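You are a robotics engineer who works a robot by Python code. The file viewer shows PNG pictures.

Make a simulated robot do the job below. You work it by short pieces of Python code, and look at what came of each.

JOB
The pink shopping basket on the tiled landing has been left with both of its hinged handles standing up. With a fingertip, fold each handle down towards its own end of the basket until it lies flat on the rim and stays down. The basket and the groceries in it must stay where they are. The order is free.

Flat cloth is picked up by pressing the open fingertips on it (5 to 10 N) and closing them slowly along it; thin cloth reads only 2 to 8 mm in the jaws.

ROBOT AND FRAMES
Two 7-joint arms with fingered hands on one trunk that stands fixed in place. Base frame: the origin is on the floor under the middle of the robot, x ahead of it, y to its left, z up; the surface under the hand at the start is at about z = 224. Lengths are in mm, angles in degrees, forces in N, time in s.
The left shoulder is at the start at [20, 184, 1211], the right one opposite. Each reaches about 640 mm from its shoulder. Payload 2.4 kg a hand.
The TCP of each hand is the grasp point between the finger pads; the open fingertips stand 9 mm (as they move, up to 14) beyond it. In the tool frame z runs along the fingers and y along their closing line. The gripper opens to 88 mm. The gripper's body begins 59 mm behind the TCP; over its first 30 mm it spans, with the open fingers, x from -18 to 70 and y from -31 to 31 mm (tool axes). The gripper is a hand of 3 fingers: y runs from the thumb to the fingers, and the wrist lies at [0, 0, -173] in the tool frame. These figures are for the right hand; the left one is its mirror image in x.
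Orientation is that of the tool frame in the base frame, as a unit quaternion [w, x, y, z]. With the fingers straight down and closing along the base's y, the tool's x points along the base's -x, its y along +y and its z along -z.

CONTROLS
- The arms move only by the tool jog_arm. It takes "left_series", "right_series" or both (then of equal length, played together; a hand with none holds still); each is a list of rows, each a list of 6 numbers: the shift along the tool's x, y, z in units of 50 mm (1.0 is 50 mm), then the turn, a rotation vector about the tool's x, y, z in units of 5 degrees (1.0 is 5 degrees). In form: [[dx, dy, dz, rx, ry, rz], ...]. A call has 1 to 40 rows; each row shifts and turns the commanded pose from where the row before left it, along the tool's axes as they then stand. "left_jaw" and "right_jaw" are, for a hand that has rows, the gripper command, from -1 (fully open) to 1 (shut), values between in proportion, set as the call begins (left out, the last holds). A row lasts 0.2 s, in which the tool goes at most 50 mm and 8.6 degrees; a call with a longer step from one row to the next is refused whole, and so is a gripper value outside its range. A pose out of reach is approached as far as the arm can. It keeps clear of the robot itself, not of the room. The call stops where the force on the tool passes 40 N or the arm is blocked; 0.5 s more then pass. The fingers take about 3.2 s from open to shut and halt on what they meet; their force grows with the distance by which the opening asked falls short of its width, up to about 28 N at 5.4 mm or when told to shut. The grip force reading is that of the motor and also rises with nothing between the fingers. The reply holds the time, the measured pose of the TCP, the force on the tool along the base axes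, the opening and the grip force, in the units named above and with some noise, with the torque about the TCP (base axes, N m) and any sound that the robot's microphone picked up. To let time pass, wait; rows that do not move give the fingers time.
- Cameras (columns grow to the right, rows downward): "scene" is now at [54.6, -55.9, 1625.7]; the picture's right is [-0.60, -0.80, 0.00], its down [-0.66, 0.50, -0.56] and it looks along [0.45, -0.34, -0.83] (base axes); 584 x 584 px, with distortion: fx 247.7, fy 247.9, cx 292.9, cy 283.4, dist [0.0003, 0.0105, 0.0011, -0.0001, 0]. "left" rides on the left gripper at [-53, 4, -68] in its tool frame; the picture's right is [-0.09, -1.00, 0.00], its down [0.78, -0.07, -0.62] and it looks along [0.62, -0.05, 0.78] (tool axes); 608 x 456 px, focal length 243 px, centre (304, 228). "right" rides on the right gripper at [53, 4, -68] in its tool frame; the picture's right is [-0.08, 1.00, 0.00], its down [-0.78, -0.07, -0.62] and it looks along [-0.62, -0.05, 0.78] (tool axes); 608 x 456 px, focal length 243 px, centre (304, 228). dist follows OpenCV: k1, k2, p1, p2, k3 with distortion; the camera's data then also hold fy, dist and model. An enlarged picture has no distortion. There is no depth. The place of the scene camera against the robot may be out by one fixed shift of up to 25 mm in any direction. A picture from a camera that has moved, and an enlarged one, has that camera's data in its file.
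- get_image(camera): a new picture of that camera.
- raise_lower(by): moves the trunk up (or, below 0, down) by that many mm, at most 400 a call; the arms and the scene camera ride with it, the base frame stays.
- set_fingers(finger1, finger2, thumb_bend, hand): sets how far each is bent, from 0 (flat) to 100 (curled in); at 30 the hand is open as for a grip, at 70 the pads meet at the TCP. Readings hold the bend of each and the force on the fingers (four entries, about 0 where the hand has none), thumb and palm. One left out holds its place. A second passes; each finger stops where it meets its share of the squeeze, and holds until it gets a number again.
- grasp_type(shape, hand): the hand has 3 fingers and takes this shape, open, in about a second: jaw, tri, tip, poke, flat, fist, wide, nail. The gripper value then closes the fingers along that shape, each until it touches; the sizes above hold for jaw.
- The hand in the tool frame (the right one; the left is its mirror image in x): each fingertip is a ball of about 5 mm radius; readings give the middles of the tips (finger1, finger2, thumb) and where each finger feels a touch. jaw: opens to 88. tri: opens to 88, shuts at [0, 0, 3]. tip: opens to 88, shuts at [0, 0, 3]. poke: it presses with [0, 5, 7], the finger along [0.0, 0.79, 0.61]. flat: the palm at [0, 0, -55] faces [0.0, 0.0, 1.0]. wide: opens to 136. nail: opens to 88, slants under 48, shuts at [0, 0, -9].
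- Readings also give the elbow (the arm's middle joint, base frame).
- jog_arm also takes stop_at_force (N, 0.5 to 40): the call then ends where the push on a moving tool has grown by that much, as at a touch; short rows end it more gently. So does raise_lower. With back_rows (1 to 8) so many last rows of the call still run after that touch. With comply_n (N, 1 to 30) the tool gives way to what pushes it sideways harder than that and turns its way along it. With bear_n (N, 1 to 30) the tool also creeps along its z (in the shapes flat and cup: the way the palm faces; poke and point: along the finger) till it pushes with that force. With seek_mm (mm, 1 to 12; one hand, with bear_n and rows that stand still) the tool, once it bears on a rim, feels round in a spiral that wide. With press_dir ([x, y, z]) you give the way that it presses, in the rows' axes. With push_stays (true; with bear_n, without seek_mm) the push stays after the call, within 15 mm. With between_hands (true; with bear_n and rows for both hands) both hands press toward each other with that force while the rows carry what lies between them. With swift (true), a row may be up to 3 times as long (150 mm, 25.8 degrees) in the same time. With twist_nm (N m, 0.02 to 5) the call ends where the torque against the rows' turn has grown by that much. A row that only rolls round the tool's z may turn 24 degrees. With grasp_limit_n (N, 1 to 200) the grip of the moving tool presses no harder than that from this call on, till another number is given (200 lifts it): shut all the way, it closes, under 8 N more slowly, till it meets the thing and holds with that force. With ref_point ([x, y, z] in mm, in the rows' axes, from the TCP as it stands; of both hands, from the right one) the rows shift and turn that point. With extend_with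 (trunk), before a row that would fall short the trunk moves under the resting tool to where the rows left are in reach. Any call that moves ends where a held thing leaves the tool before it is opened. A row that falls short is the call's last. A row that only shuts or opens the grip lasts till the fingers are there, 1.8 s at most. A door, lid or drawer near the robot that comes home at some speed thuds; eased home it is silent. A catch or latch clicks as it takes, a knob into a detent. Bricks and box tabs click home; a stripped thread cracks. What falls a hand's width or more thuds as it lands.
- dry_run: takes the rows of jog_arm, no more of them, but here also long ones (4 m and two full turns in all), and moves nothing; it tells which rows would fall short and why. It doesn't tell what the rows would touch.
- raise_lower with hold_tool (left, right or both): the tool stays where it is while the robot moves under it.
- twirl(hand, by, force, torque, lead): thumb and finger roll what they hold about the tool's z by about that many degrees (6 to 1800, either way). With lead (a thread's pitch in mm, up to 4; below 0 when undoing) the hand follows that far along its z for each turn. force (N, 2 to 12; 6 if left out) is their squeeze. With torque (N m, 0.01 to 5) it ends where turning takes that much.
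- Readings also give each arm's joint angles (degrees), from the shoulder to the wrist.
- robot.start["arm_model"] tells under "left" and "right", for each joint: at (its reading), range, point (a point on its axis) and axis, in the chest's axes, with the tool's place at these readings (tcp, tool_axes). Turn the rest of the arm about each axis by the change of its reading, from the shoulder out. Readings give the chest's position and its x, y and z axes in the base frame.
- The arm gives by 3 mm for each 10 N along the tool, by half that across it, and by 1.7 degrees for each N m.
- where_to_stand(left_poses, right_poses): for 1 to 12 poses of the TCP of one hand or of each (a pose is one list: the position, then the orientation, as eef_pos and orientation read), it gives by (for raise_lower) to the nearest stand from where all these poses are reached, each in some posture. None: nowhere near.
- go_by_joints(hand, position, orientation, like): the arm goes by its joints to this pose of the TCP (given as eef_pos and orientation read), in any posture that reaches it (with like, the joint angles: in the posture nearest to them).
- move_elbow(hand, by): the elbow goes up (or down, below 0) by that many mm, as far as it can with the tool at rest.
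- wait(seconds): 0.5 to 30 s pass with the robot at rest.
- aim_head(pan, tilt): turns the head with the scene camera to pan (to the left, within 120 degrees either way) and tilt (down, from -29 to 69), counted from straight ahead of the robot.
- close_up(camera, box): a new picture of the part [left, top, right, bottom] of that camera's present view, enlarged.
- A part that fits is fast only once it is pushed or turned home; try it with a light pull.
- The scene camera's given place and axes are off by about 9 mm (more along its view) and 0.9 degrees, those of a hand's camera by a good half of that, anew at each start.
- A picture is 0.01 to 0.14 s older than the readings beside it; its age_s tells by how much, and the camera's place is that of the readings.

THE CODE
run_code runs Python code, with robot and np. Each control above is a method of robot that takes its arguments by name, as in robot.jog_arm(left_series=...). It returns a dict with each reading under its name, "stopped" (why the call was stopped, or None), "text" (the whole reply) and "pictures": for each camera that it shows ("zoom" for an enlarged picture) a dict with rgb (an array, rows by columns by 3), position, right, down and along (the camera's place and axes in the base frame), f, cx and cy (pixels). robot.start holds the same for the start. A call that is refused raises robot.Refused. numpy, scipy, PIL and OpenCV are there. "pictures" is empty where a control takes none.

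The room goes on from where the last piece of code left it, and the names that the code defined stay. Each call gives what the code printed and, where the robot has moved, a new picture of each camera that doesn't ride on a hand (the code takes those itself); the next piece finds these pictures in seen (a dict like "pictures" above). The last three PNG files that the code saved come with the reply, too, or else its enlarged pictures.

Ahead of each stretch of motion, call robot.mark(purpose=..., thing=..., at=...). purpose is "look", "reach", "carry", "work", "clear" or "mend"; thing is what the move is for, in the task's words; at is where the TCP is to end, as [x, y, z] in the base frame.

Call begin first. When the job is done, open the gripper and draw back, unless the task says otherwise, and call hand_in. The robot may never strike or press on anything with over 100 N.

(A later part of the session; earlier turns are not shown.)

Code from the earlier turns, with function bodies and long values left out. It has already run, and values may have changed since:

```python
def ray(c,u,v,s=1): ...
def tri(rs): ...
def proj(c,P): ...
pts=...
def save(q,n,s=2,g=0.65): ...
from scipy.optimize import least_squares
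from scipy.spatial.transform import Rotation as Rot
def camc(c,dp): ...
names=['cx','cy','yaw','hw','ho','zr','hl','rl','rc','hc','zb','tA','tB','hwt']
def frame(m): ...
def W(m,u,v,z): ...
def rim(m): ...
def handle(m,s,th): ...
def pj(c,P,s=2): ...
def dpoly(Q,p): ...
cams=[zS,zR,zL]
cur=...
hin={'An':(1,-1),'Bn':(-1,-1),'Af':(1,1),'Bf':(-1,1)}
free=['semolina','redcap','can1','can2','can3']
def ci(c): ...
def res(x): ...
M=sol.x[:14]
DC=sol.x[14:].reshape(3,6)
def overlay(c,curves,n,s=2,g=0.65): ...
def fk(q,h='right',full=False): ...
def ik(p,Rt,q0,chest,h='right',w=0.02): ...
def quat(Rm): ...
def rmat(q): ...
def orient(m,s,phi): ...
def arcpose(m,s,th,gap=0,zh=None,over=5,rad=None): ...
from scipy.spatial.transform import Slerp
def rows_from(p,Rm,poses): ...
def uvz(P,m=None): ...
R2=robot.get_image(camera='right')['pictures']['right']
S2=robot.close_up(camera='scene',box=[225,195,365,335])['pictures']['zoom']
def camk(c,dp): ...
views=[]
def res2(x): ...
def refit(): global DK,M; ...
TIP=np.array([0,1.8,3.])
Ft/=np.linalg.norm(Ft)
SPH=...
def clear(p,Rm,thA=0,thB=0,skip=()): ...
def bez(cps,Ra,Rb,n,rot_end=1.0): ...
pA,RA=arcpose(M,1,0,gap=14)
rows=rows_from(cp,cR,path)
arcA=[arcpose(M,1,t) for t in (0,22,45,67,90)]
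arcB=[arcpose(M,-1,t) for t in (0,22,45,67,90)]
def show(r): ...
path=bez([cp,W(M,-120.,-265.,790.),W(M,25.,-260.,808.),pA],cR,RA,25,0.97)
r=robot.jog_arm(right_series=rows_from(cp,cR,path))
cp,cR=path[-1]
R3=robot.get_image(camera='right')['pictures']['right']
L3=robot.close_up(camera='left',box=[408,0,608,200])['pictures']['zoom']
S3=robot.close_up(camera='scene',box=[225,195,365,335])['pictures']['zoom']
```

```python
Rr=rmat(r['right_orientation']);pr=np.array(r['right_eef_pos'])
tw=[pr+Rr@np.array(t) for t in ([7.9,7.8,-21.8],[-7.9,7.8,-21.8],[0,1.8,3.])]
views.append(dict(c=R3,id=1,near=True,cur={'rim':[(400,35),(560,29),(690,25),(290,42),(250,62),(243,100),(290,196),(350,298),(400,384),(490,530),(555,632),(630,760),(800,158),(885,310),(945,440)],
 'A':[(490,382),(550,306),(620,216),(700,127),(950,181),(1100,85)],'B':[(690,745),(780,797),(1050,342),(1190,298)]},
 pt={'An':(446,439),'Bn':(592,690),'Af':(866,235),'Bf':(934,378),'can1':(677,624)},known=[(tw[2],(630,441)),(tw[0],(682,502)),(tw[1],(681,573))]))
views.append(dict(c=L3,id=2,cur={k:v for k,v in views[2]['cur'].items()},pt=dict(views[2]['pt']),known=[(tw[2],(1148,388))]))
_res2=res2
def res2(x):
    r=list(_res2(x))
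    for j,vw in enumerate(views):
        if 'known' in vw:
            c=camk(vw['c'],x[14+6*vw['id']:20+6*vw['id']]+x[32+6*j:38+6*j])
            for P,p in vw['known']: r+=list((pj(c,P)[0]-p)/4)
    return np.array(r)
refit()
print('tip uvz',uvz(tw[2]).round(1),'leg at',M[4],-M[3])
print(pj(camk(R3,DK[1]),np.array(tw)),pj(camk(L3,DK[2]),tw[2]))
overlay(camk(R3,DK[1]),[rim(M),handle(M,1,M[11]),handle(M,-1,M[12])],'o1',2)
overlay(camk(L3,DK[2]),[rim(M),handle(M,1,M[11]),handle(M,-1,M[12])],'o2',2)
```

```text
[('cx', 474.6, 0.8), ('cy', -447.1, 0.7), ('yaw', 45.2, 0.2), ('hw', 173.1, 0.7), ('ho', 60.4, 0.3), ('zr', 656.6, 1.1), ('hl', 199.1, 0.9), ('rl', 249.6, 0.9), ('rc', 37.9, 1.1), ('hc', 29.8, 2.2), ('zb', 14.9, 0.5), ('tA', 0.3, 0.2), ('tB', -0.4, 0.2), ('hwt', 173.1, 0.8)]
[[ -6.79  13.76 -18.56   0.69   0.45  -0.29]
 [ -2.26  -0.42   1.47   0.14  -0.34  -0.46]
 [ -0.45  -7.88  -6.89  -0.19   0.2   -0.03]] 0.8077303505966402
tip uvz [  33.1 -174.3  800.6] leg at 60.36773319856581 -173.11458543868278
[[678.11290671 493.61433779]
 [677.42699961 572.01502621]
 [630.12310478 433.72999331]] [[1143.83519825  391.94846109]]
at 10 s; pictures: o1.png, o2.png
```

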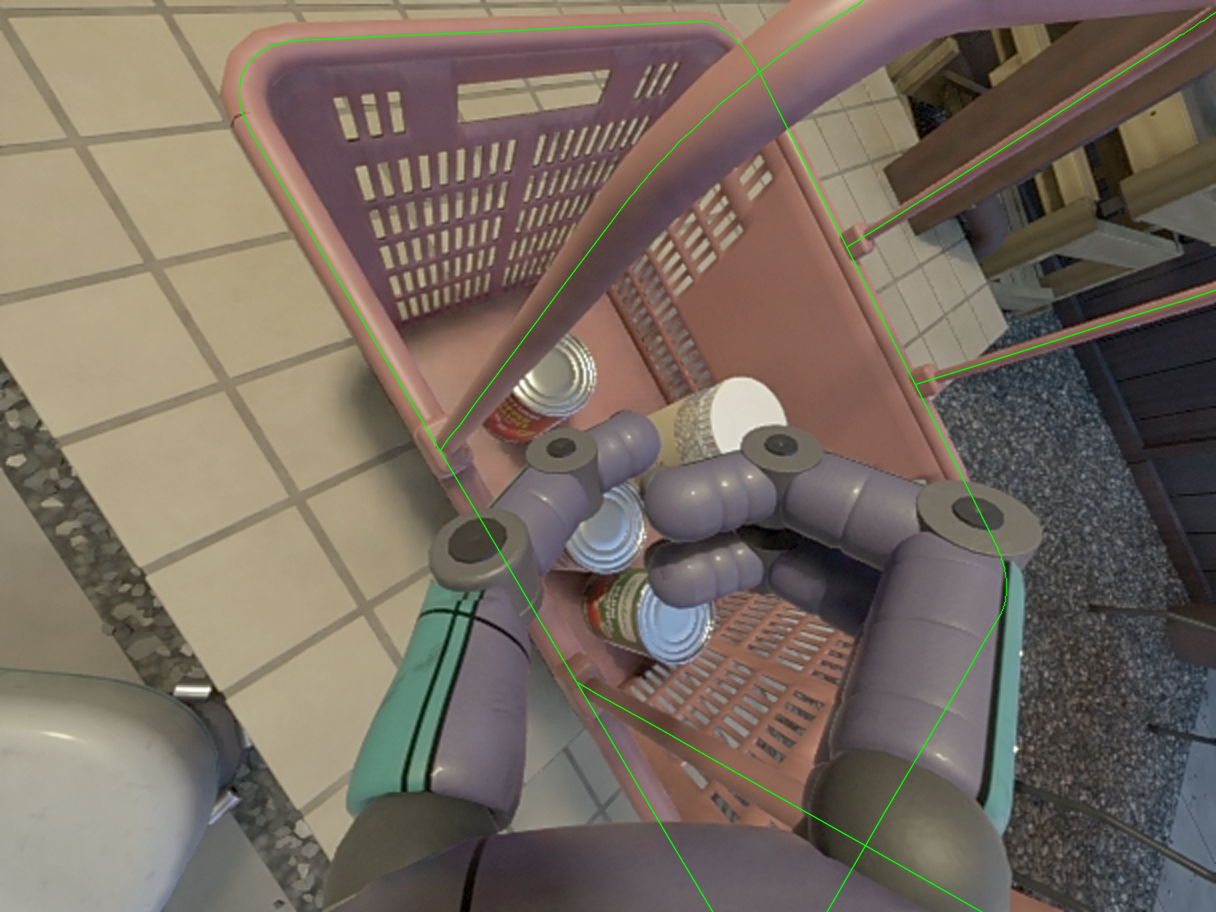

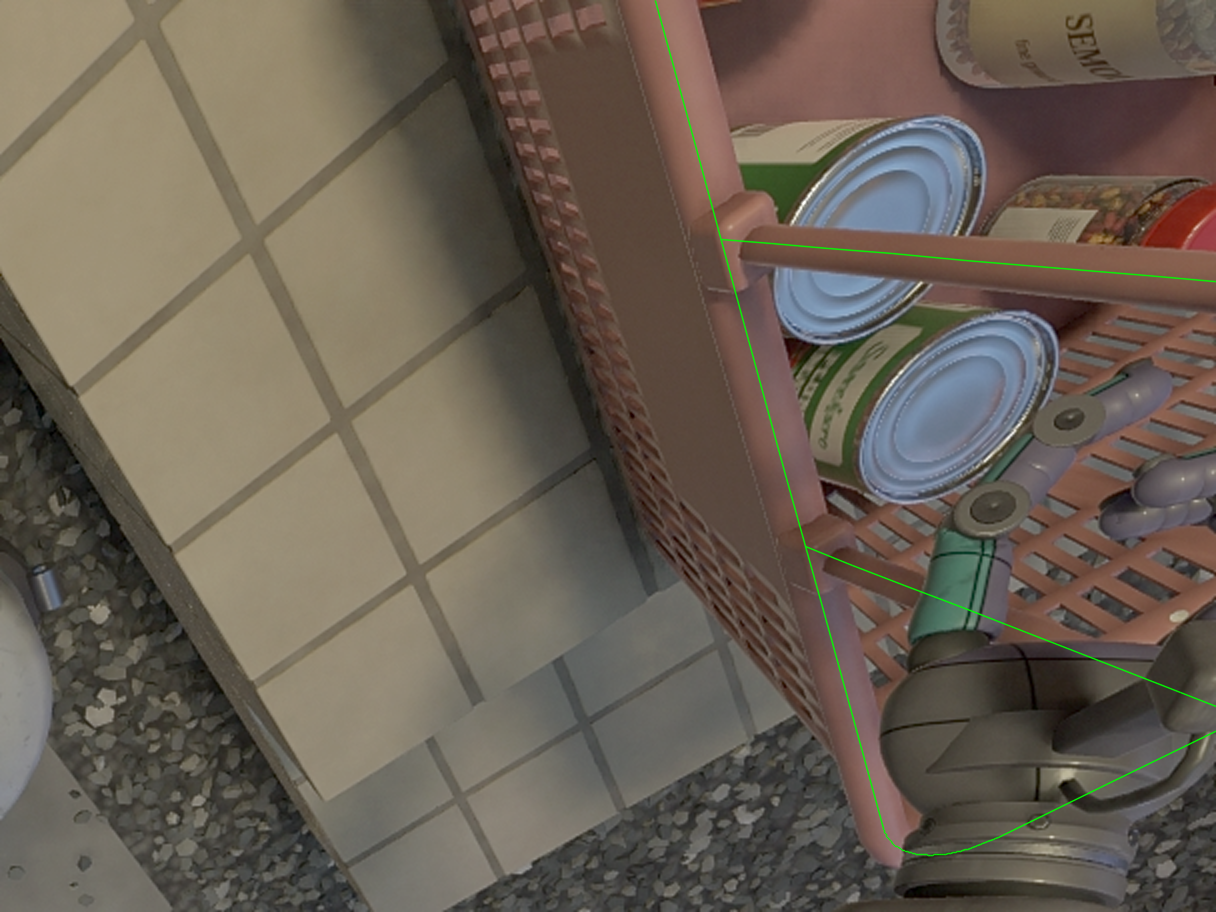

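```python
cp=0.3*cp+0.7*pr
pe,_=arcpose(M,1,88)
robot.mark(purpose='work',thing='left basket handle',at=[float(t) for t in pe])
path=[arcpose(M,1,0,gap=9,over=4),arcpose(M,1,0,gap=0)]+[arcpose(M,1,t) for t in np.arange(4,45,4)]
r=robot.jog_arm(right_series=rows_from(cp,cR,path),stop_at_force=7);show(r)
if r['stopped'] is None: cp,cR=path[-1]
print(cp)
def handle(m,s,th,dz=9):
    hw,hl,hc,hwt=m[3],m[6]-dz,m[9],m[13];P=[[-hw,0]]
    for a in np.radians(np.linspace(180,90,10)):P.append([-hwt+hc+hc*np.cos(a),hl-hc+hc*np.sin(a)])
    for a in np.radians(np.linspace(90,0,10)):P.append([hwt-hc+hc*np.cos(a),hl-hc+hc*np.sin(a)])
    P.append([hw,0]);P=np.array(P);t=np.radians(th)
    return W(m,s*(m[4]+P[:,1]*np.sin(t)),P[:,0],m[5]+dz+P[:,1]*np.cos(t))
def look(thA,thB):
    global Rn,Sn
    Rn=robot.get_image(camera='right')['pictures']['right']
    overlay(camk(Rn,DK[1]),[rim(M),handle(M,1,thA),handle(M,-1,thB)],'o1',2)
    Sn=robot.close_up(camera='scene',box=[225,190,395,360])['pictures']['zoom']
    overlay(camk(Sn,DK[0]),[rim(M),handle(M,1,thA),handle(M,-1,thB)],'o0',2)
look(44,0)
```

```text
stopped None t 15.8 pos [455.9, -225.2, 770.6] uvz [ 144.3 -169.7  770.6] F [-0.6, 0.2, 0.3] ff [0.0, 0.1, 0.0, 0.0, 0.0, 0.1] tips [[7.5, 7.9, -21.6], [-8.0, 7.6, -21.9], [-0.2, 1.9, 2.8]] q [117.5, -8.5, -7.0, 100.7, 22.3, 28.3, 39.2] elbow [242.8, -154.2, 1090.4] chest [0.4, -0.5, 1001.9]
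['right_torque: [-0.03, 0.01, -0.01]', "right joints allow a turn about the tool's z of: [260.0, -250.0]"]
[ 455.9661438  -222.60700265  770.94232999]
at 16 s; pictures: scene, o1.png, o0.png
```

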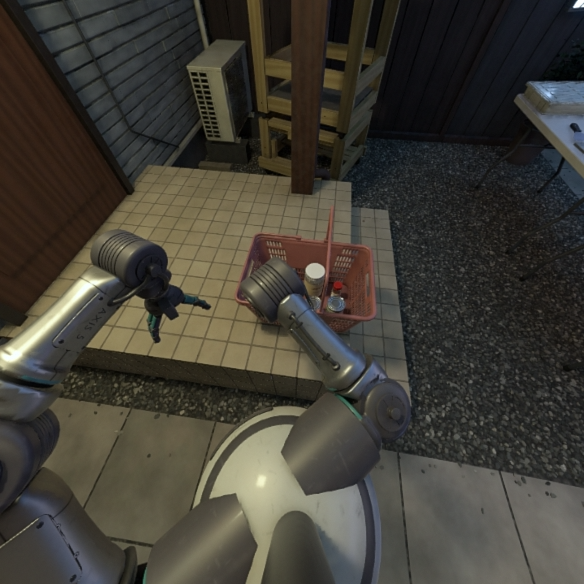

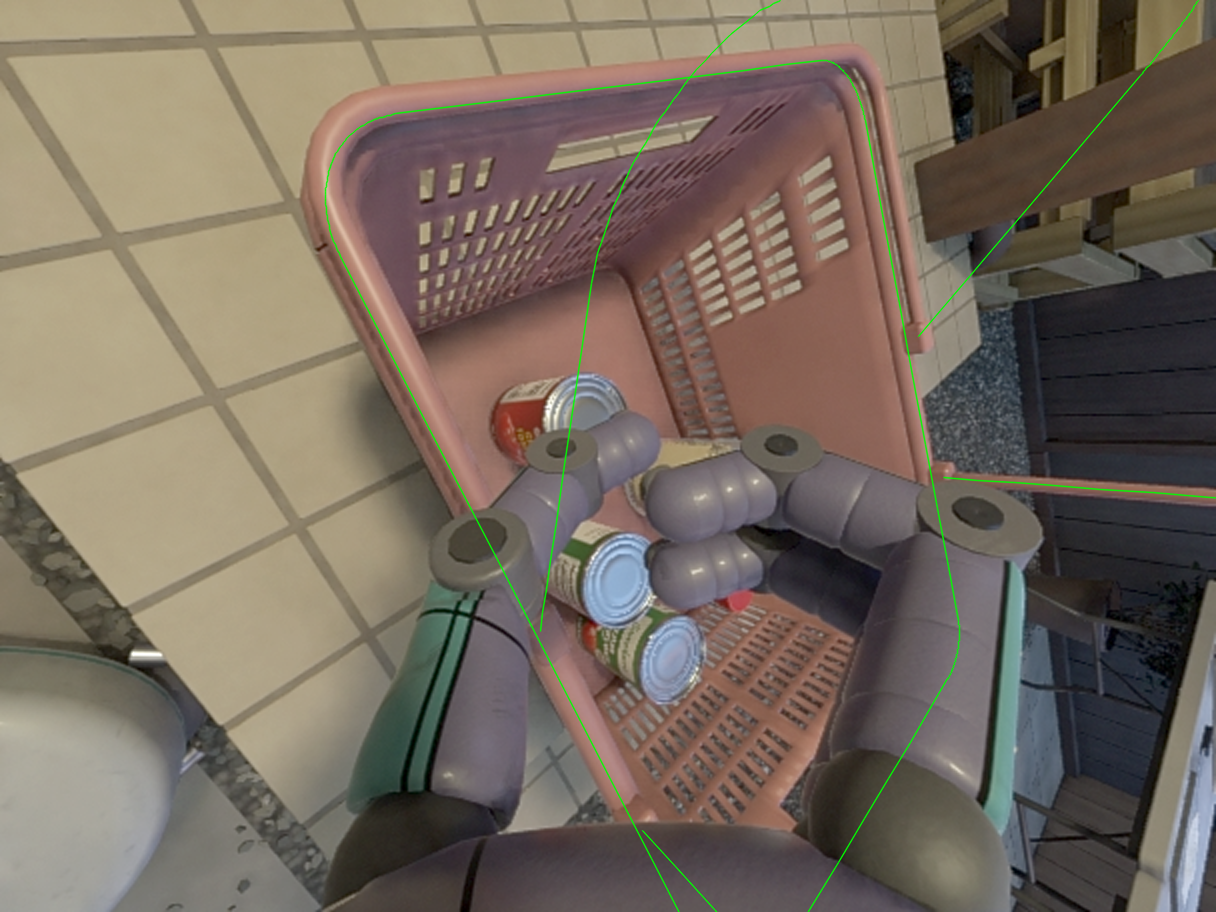

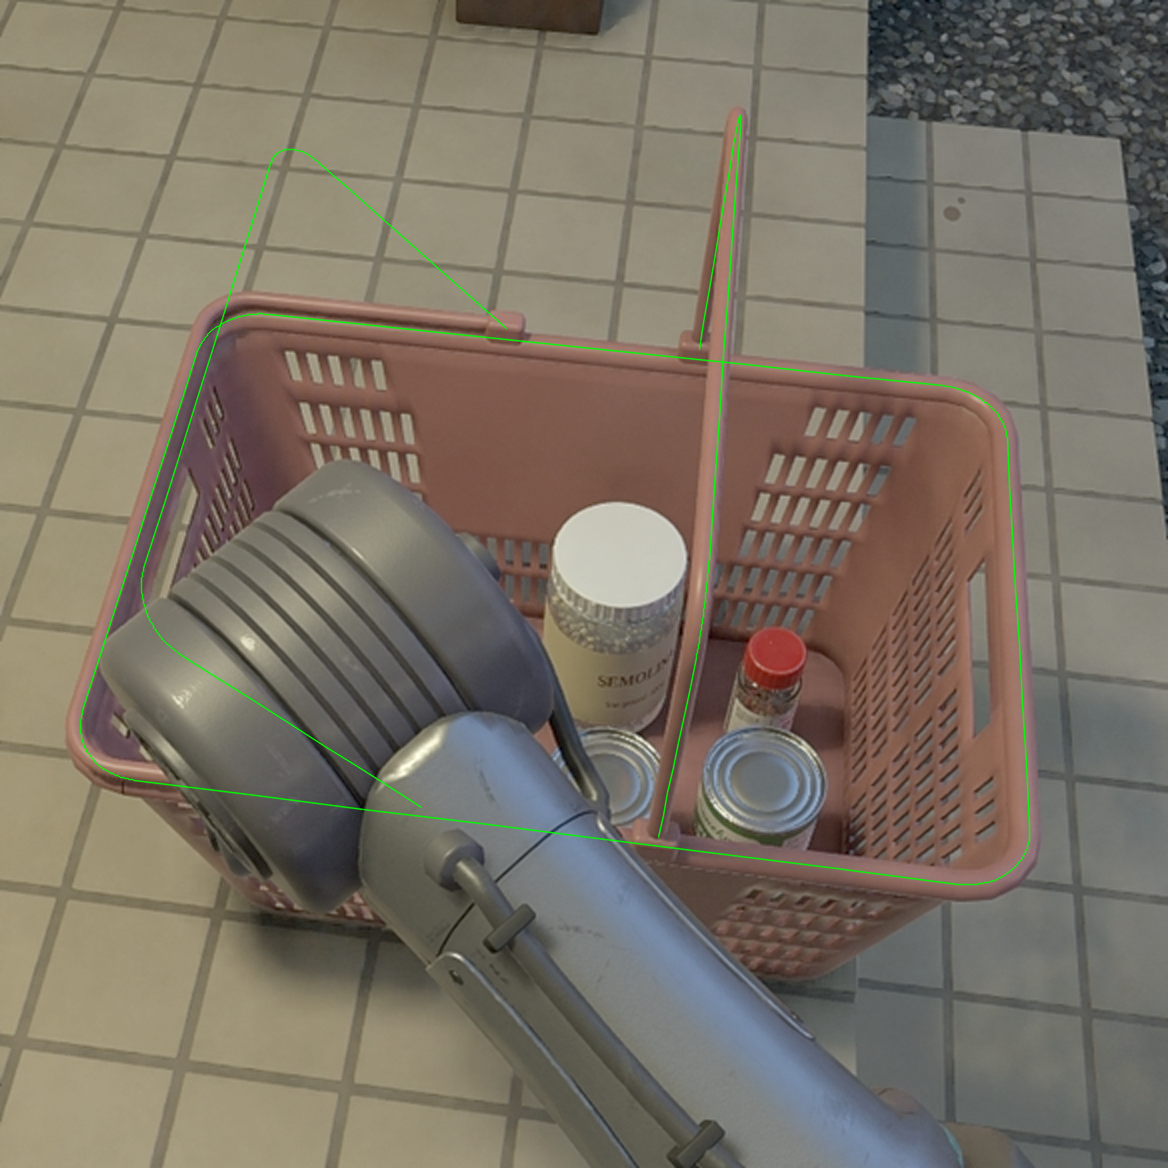

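```python
a=robot.close_up(camera='right',box=[340,10,540,190])['pictures']['zoom'];save(a,'a',2)
b=robot.close_up(camera='scene',box=[243,215,308,280])['pictures']['zoom'];save(b,'b',2)
c=robot.close_up(camera='left',box=[458,0,558,80])['pictures']['zoom'];save(c,'c',1.5)
```

```text
at 16 s; pictures: a.png, b.png, c.png
```

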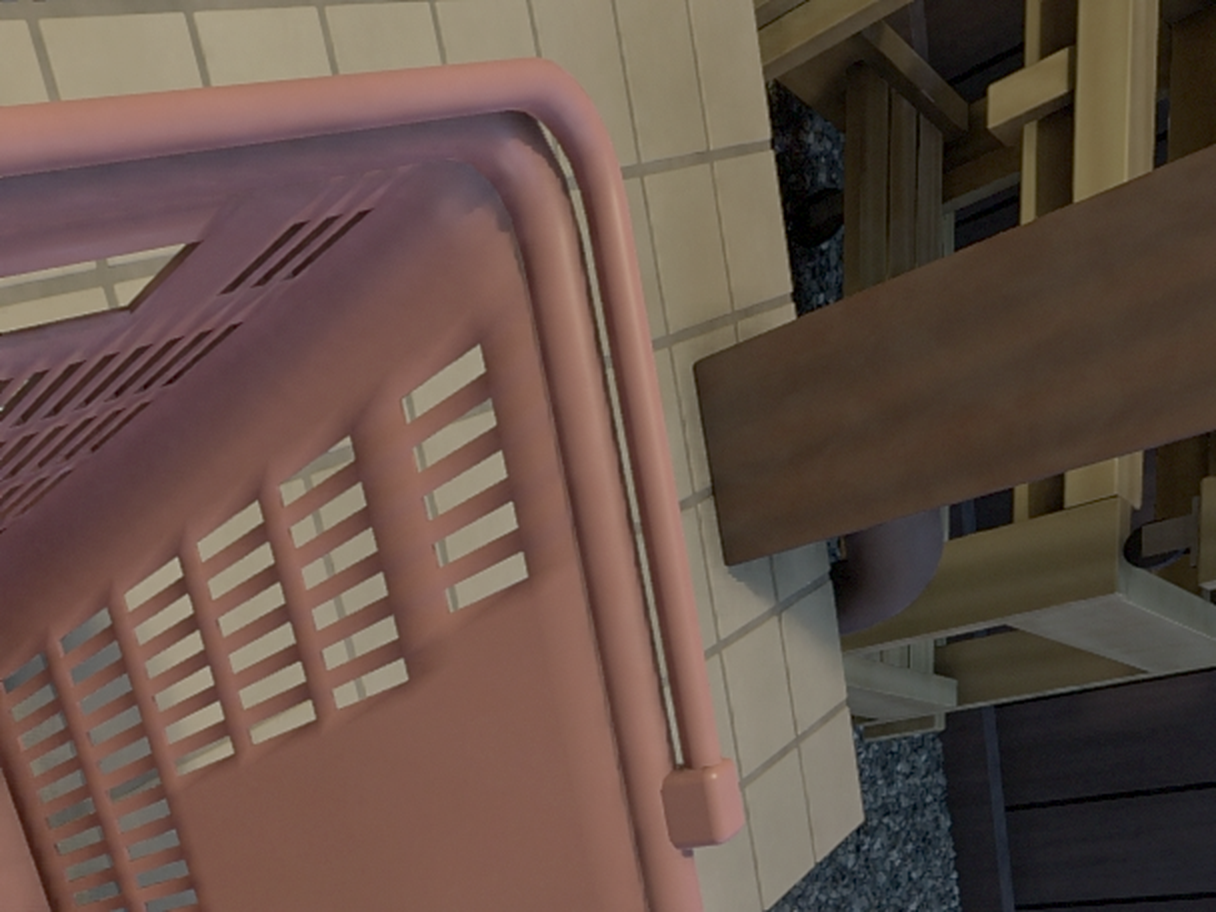

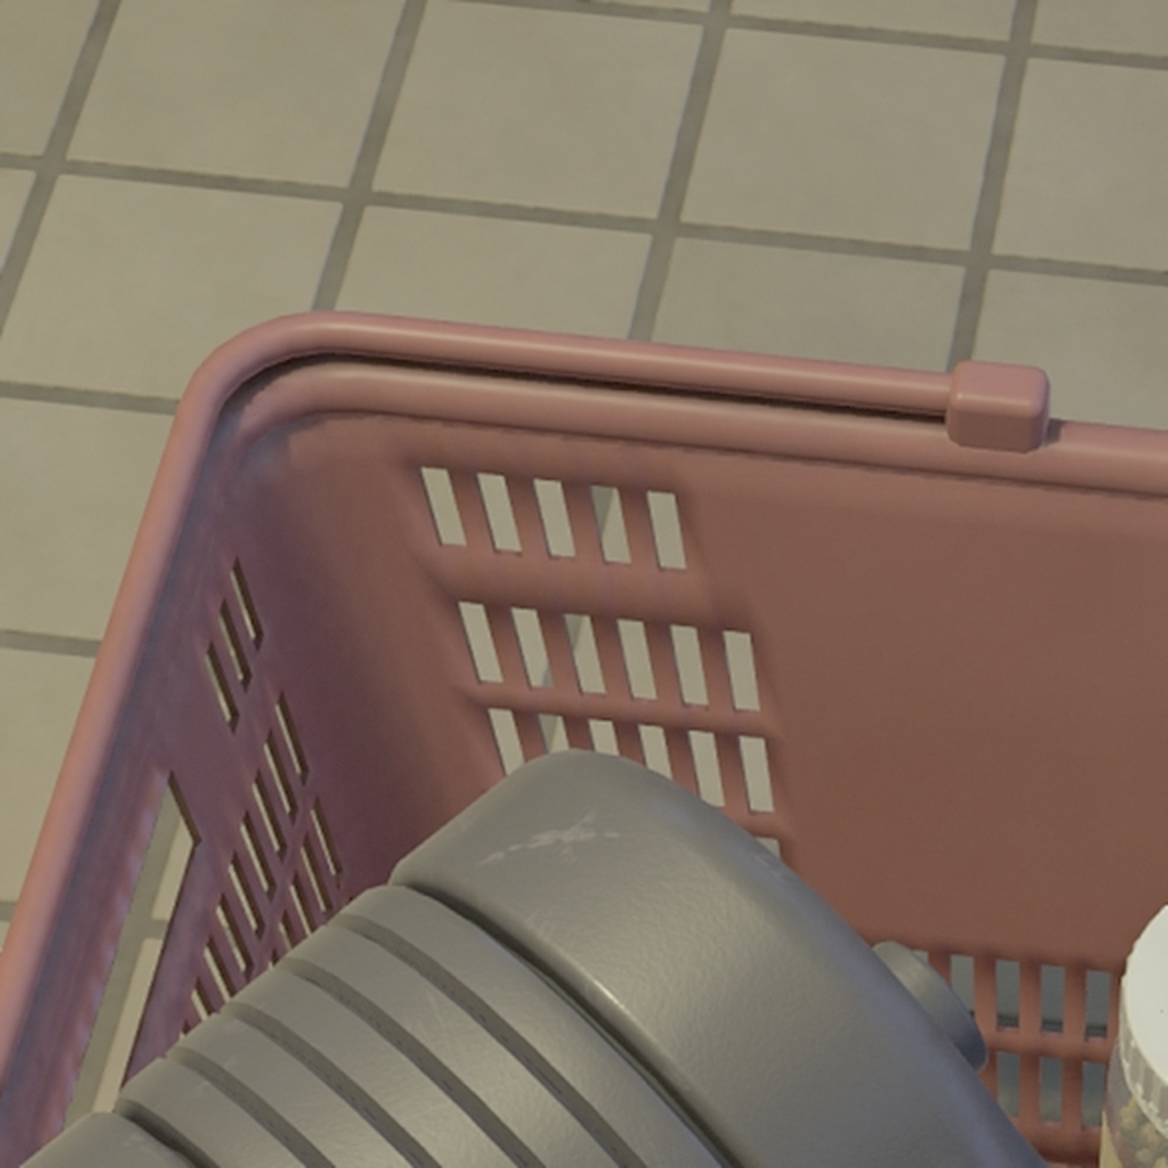

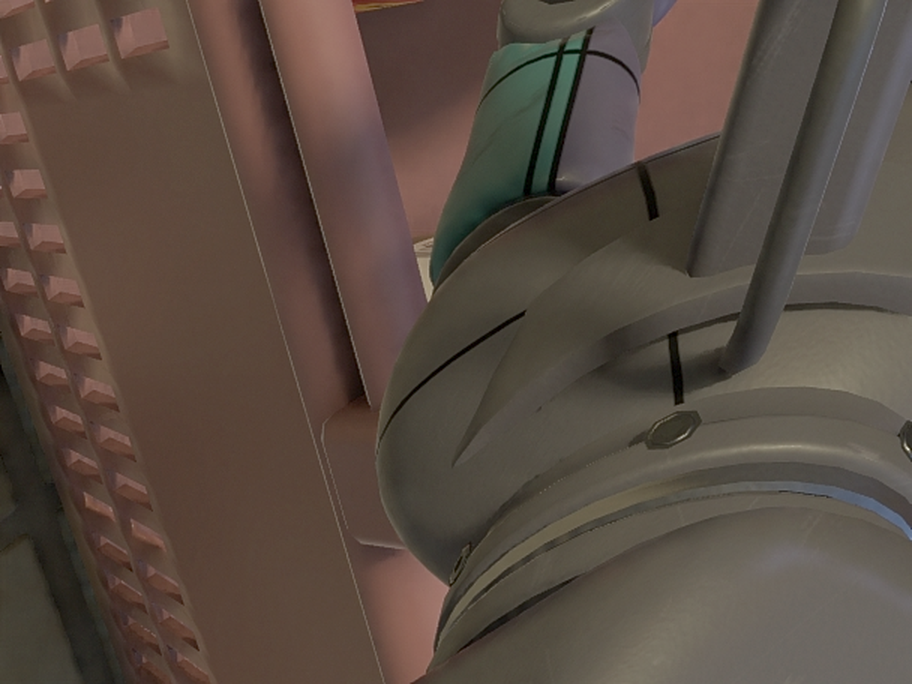

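```python
pB,RB=arcpose(M,-1,0,gap=12)
path=bez([cp,W(M,50.,-170.,805.),pB],cR,RB,10)
print([clear(*x,thA=90) for x in path])
rows=rows_from(cp,cR,path);print(np.linalg.norm(np.array(rows)[:,3:],axis=1).max()*5)
d=robot.dry_run(right_series=rows_from(cp,cR,path+[arcpose(M,-1,t) for t in (0,22,44)]))['text'];print(d)
if 'every row' in d:
    robot.mark(purpose='reach',thing='right basket handle',at=[float(t) for t in pB])
    r=robot.jog_arm(right_series=rows);show(r);cp,cR=path[-1];print(cp)
    look(90,0)
    Ln=robot.close_up(camera='left',box=[408,0,608,200])['pictures']['zoom']
    overlay(camk(Ln,DK[2]),[rim(M),handle(M,-1,0)],'o2',2)
    print(uvz(np.array(r['right_eef_pos'])+rmat(r['right_orientation'])@TIP))
```

```text
[(97.5, 'box', 'B'), (86.7, 'box', 'B'), (75.9, 'box', 'B'), (66.8, 'box', 'B'), (60.2, 'box', 'B'), (55.6, 'box', 'B'), (52.6, 'box', 'B'), (38.8, 'dip', 'B'), (23.6, 'dip', 'B'), (12.6, 'tip', 'B')]
8.101333333333335
every row is in reach
right fingertips at the last pose, as now bent (base frame): [[254.0, -413.0, 788.0], [244.0, -423.0, 795.0], [250.0, -433.0, 770.0]]
stopped None t 18.2 pos [325.4, -353.7, 802.6] uvz [ -38.9 -171.7  802.6] F [0.1, 0.8, 0.8] ff [0.1, 0.0, 0.1, 0.1, 0.0, 0.1] tips [[7.5, 7.9, -21.6], [-8.0, 7.6, -21.9], [-0.2, 1.9, 2.8]] q [120.7, -12.8, -16.9, 112.5, 92.9, 33.9, -63.7] elbow [234.9, -138.0, 1100.2] chest [0.4, -0.6, 1001.4]
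['right_torque: [-0.02, 0.01, 0.03]', "right joints allow a turn about the tool's z of: [240.0, -100.0]"]
[ 326.70422546 -352.67342807  801.39758053]
[ -39.50843032 -168.31576051  801.8173492 ]
at 18 s; pictures: scene, o1.png, o0.png, o2.png
```

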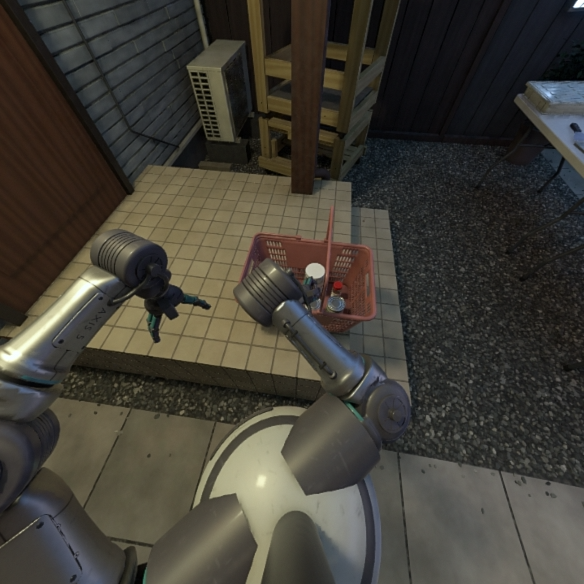

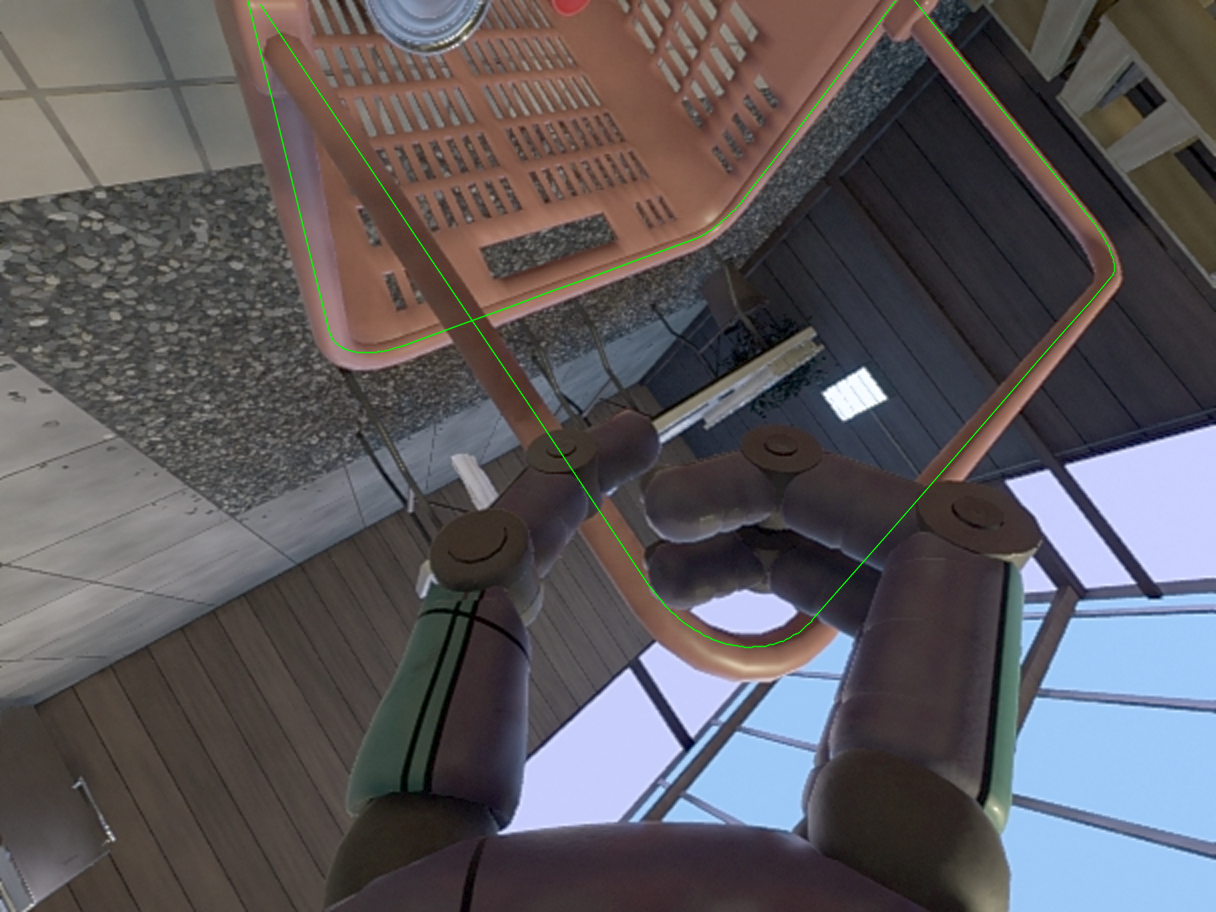

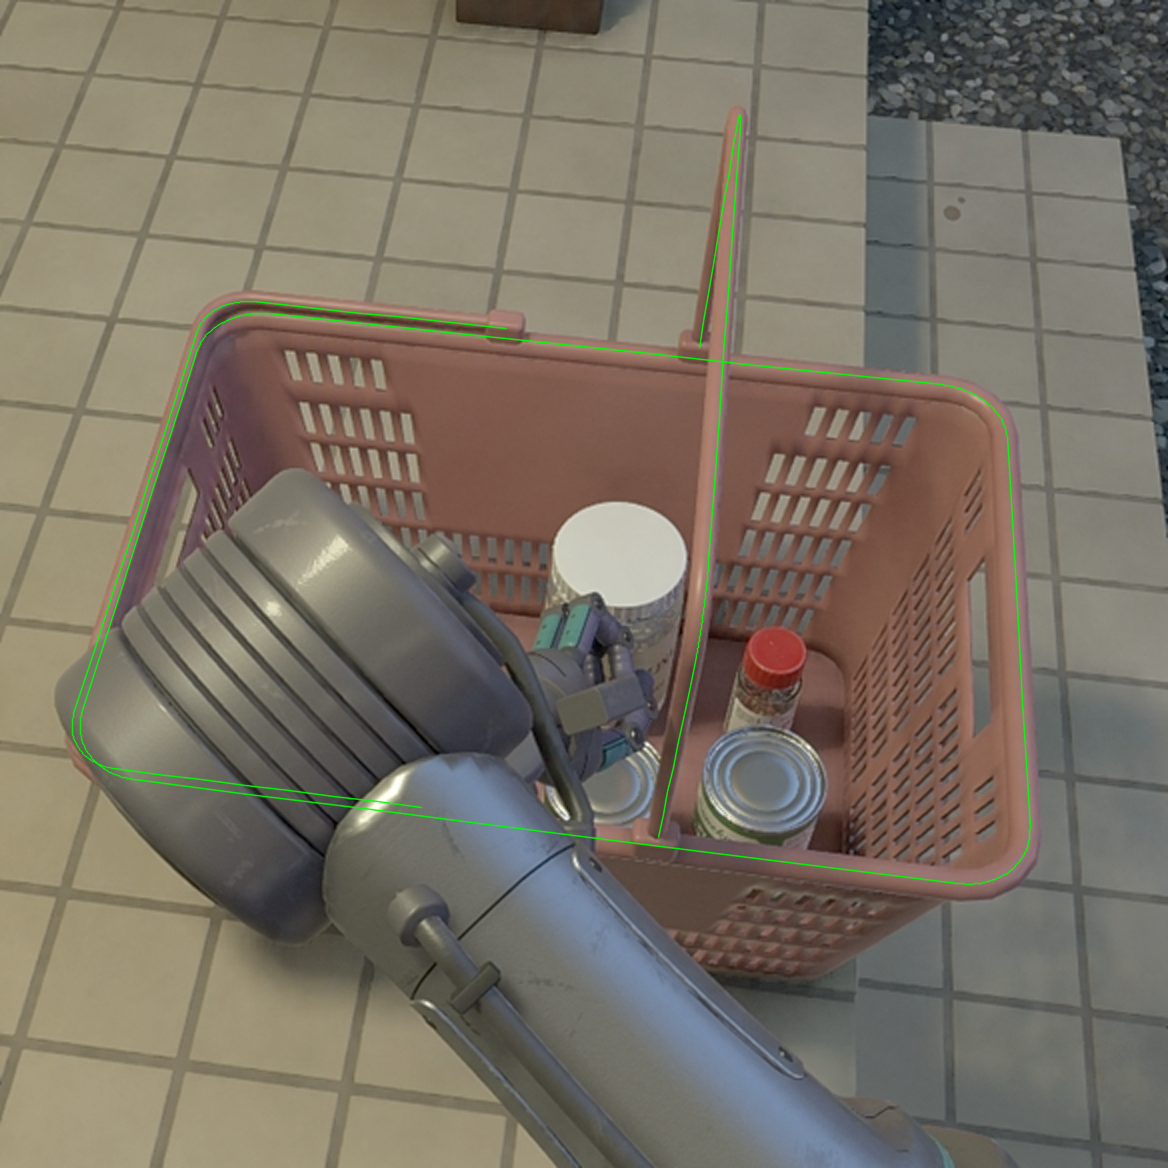

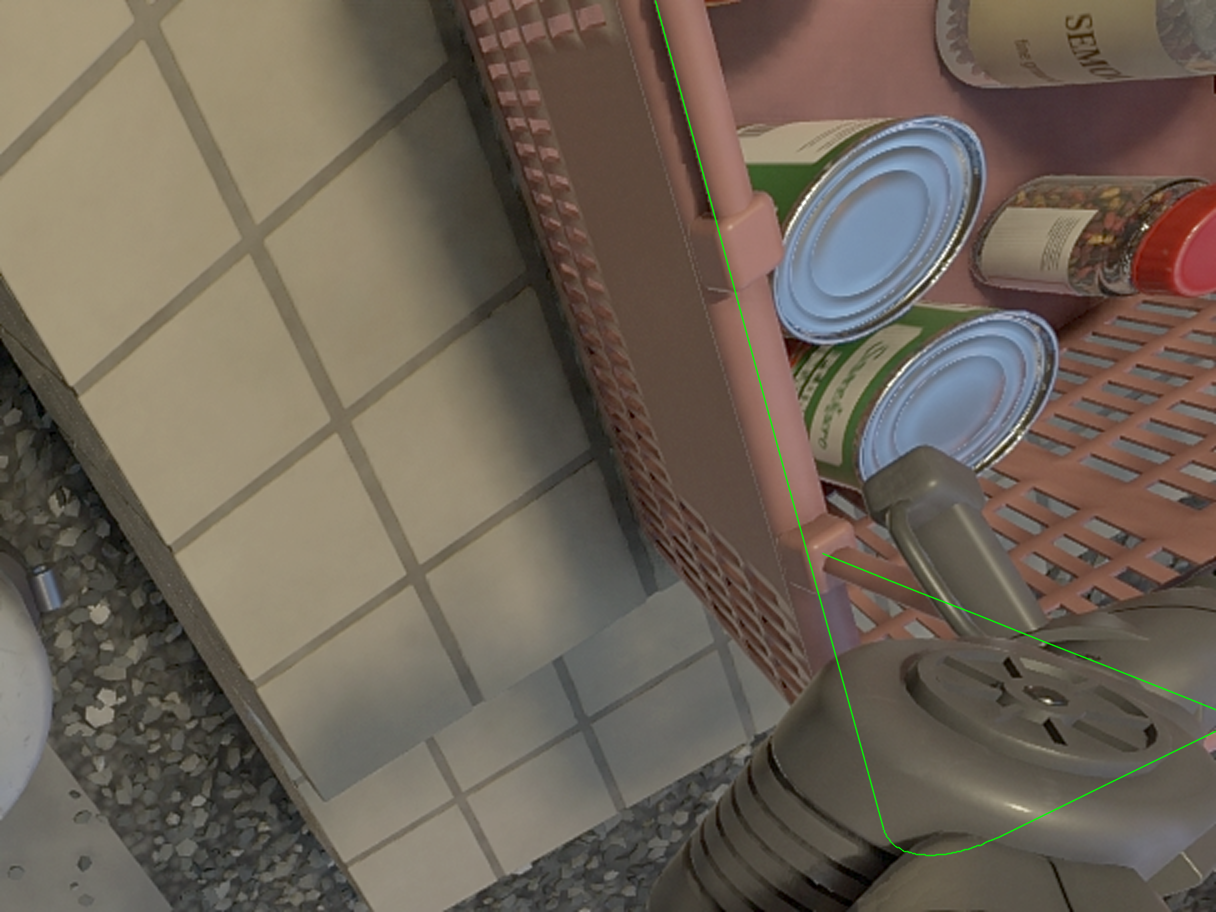

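```python
path=[arcpose(M,-1,t,over=4) for t in np.arange(0,45,4)]
robot.mark(purpose='work',thing='right basket handle',at=[float(t) for t in path[-1][0]])
r=robot.jog_arm(right_series=rows_from(cp,cR,path),stop_at_force=7);show(r)
if r['stopped'] is None: cp,cR=path[-1]
Rn=robot.get_image(camera='right')['pictures']['right'];save(Rn,'a',2)
Sn=robot.close_up(camera='scene',box=[225,195,365,335])['pictures']['zoom'];save(Sn,'b',2)
Ln=robot.close_up(camera='left',box=[408,0,608,200])['pictures']['zoom'];save(Ln,'c',2)
```

```text
stopped None t 23.4 pos [248.6, -428.2, 771.0] uvz [-145.8 -173.6  771. ] F [-0.3, 0.0, 0.0] ff [0.1, 0.0, 0.1, 0.1, 0.0, 0.0] tips [[7.5, 7.9, -21.6], [-8.0, 7.6, -21.9], [-0.2, 1.9, 2.8]] q [124.7, 20.2, -23.4, 128.0, 31.4, 47.3, -22.2] elbow [214.8, -276.5, 1107.4] chest [0.6, -0.9, 1000.3]
['right_torque: [-0.02, -0.05, 0.04]', "right joints allow a turn about the tool's z of: [320.0, -240.0]"]
at 23 s; pictures: scene, a.png, b.png, c.png
```

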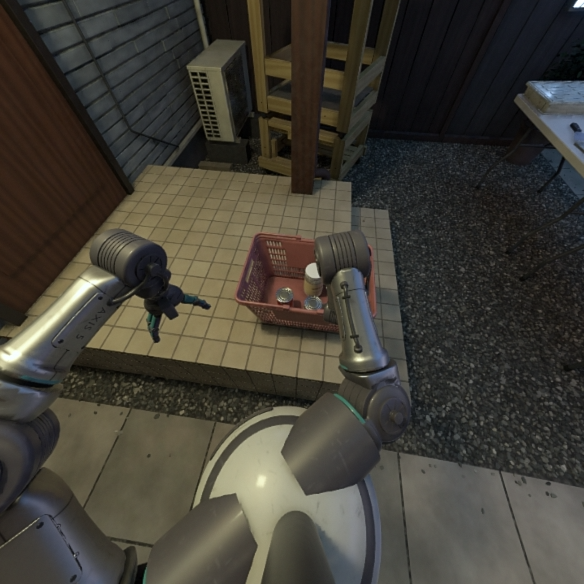

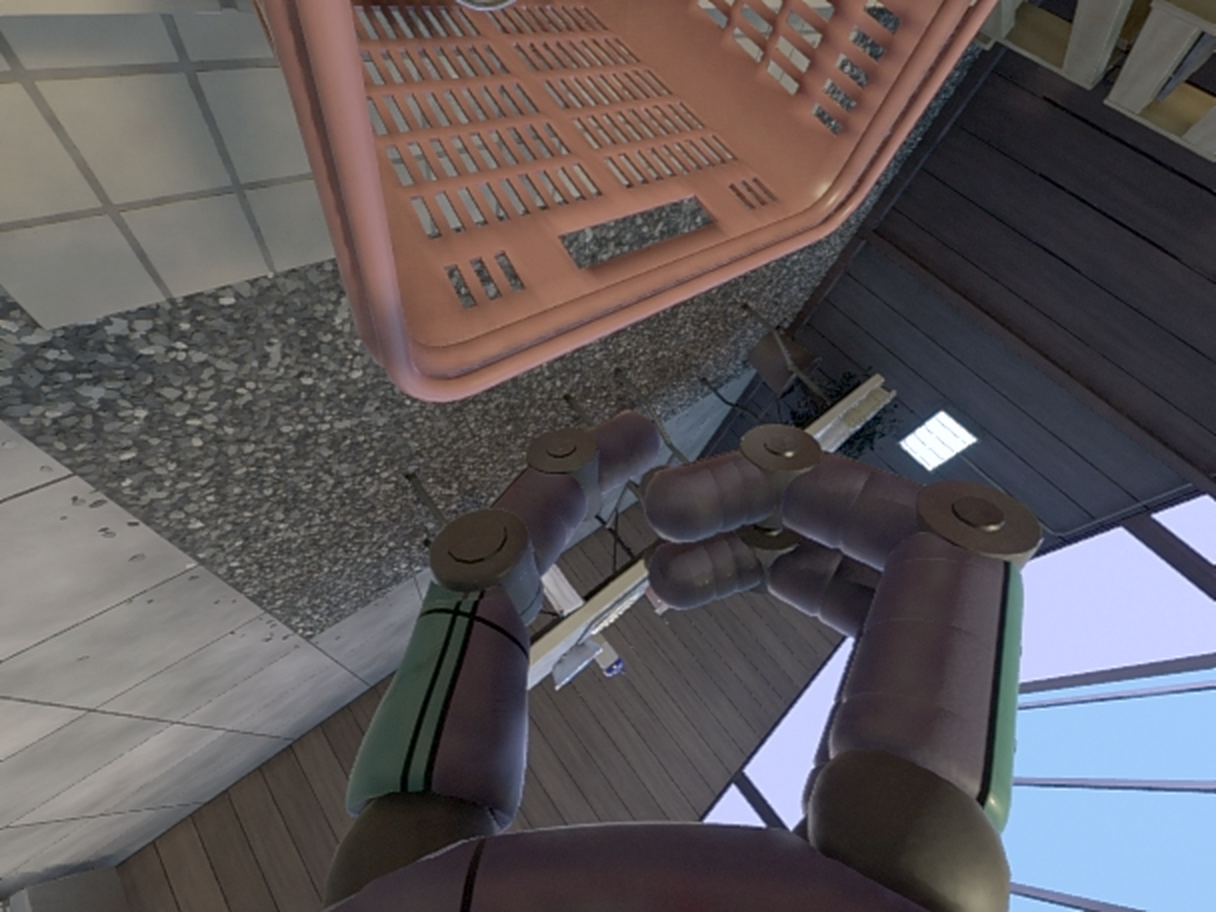

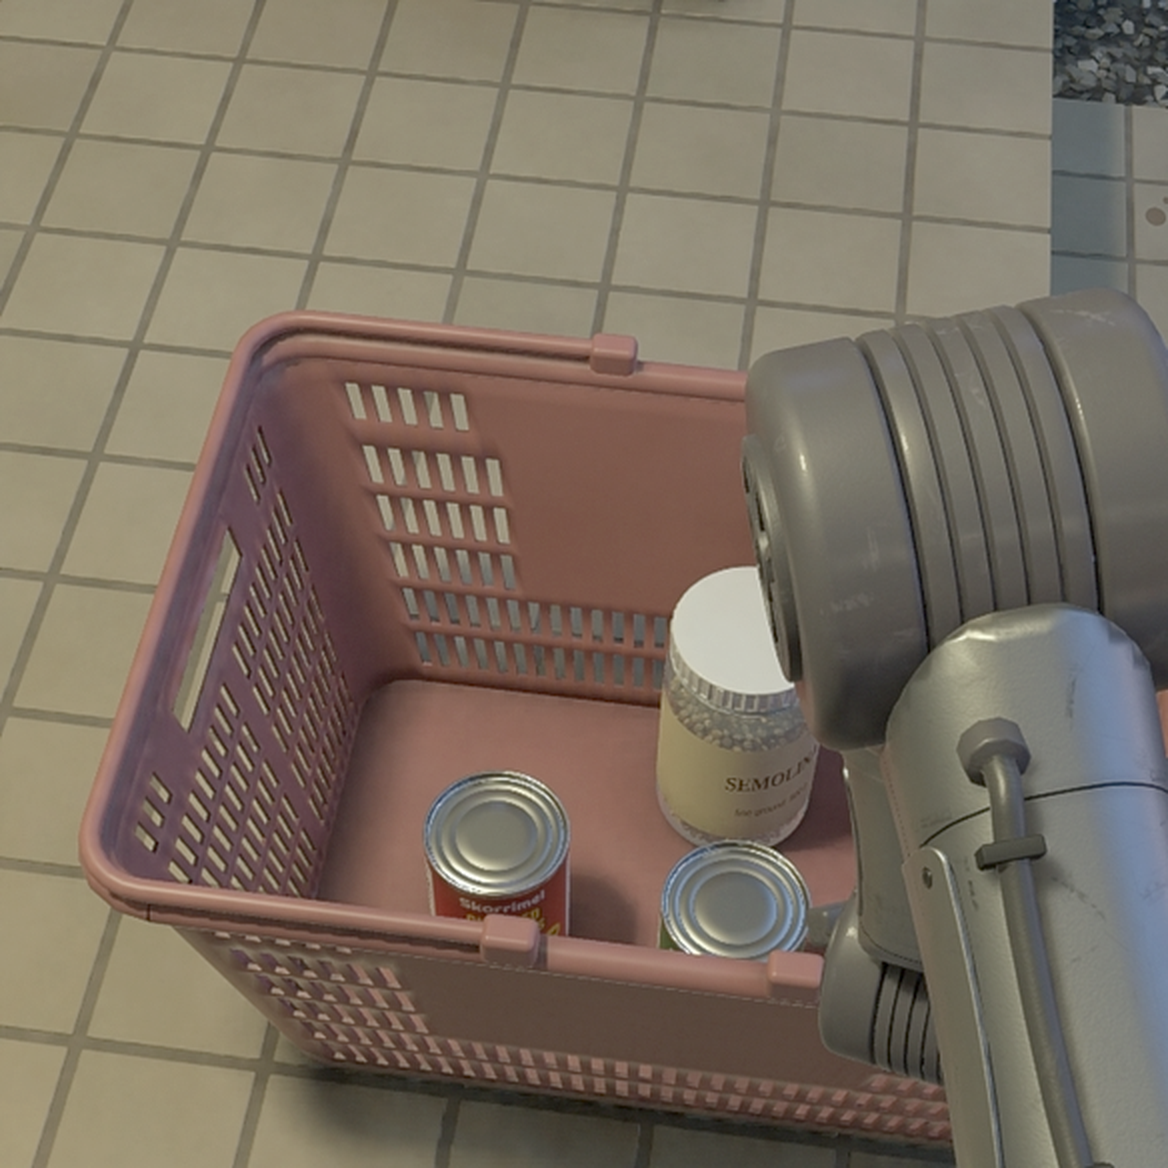

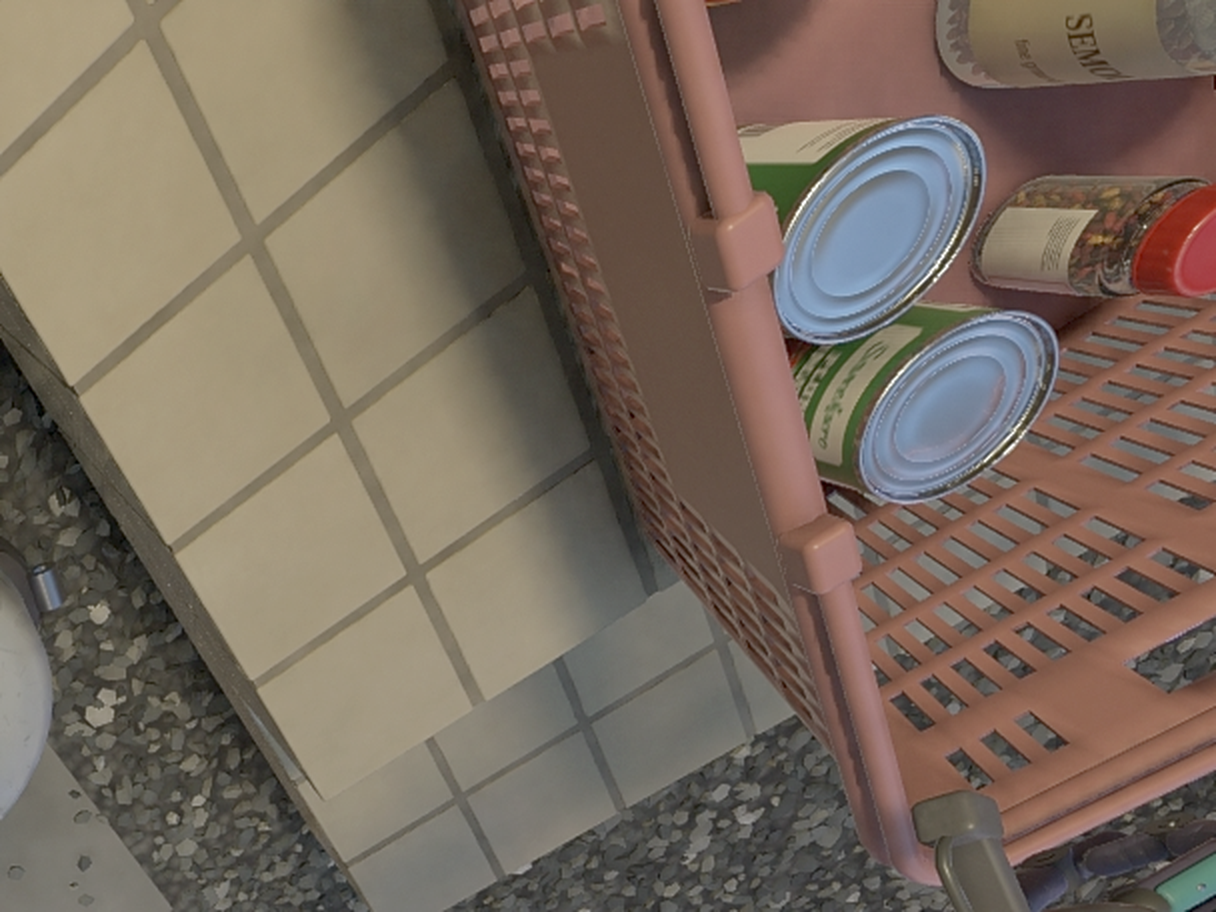

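```python
pC=W(M,-290.,-205.,850.)
path=bez([cp,pC],cR,cR,7);rows=rows_from(cp,cR,path)
d=robot.dry_run(right_series=rows)['text'];print(d,[clear(*x,thA=90,thB=90) for x in path])
if 'every row' in d:
    robot.mark(purpose='clear',thing='basket handles',at=[float(t) for t in pC])
    r=robot.jog_arm(right_series=rows);cp=pC
    r=robot.grasp_type(shape='jaw',hand='right');show(r);print(r['right_gripper_width'])
    Sn=robot.close_up(camera='scene',box=[225,195,395,365])['pictures']['zoom'];save(Sn,'b',2)
    Ln=robot.close_up(camera='left',box=[490,90,608,200])['pictures']['zoom'];save(Ln,'c',1.5)
```

```text
every row is in reach
right fingertips at the last pose, as now bent (base frame): [[129.0, -491.0, 867.0], [119.0, -501.0, 874.0], [125.0, -511.0, 849.0]] [(101.7, 'tip', 'B'), (113.1, 'tip', 'B'), (126.7, 'tip', 'B'), (141.4, 'tip', 'B'), (156.9, 'tip', 'B'), (171.7, 'tip', 'B'), (182.9, 'tip', 'B')]
stopped None t 26.2 pos [124.4, -509.5, 850.2] uvz [-291.1 -204.4  850.2] F [0.0, -0.1, -0.6] ff [0.0, 0.0, 0.0, 0.0, 0.0, 0.0] tips [[7.8, 47.7, 4.4], [-8.5, 47.3, 3.9], [0.3, -49.2, 2.7]] q [155.5, 28.9, -68.9, 137.7, -14.0, 42.5, -15.9] elbow [112.6, -319.0, 1175.9] chest [0.5, -0.9, 1000.3]
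['right_torque: [0.05, 0.01, -0.02]']
86.8
at 26 s; pictures: scene, b.png, c.png
```

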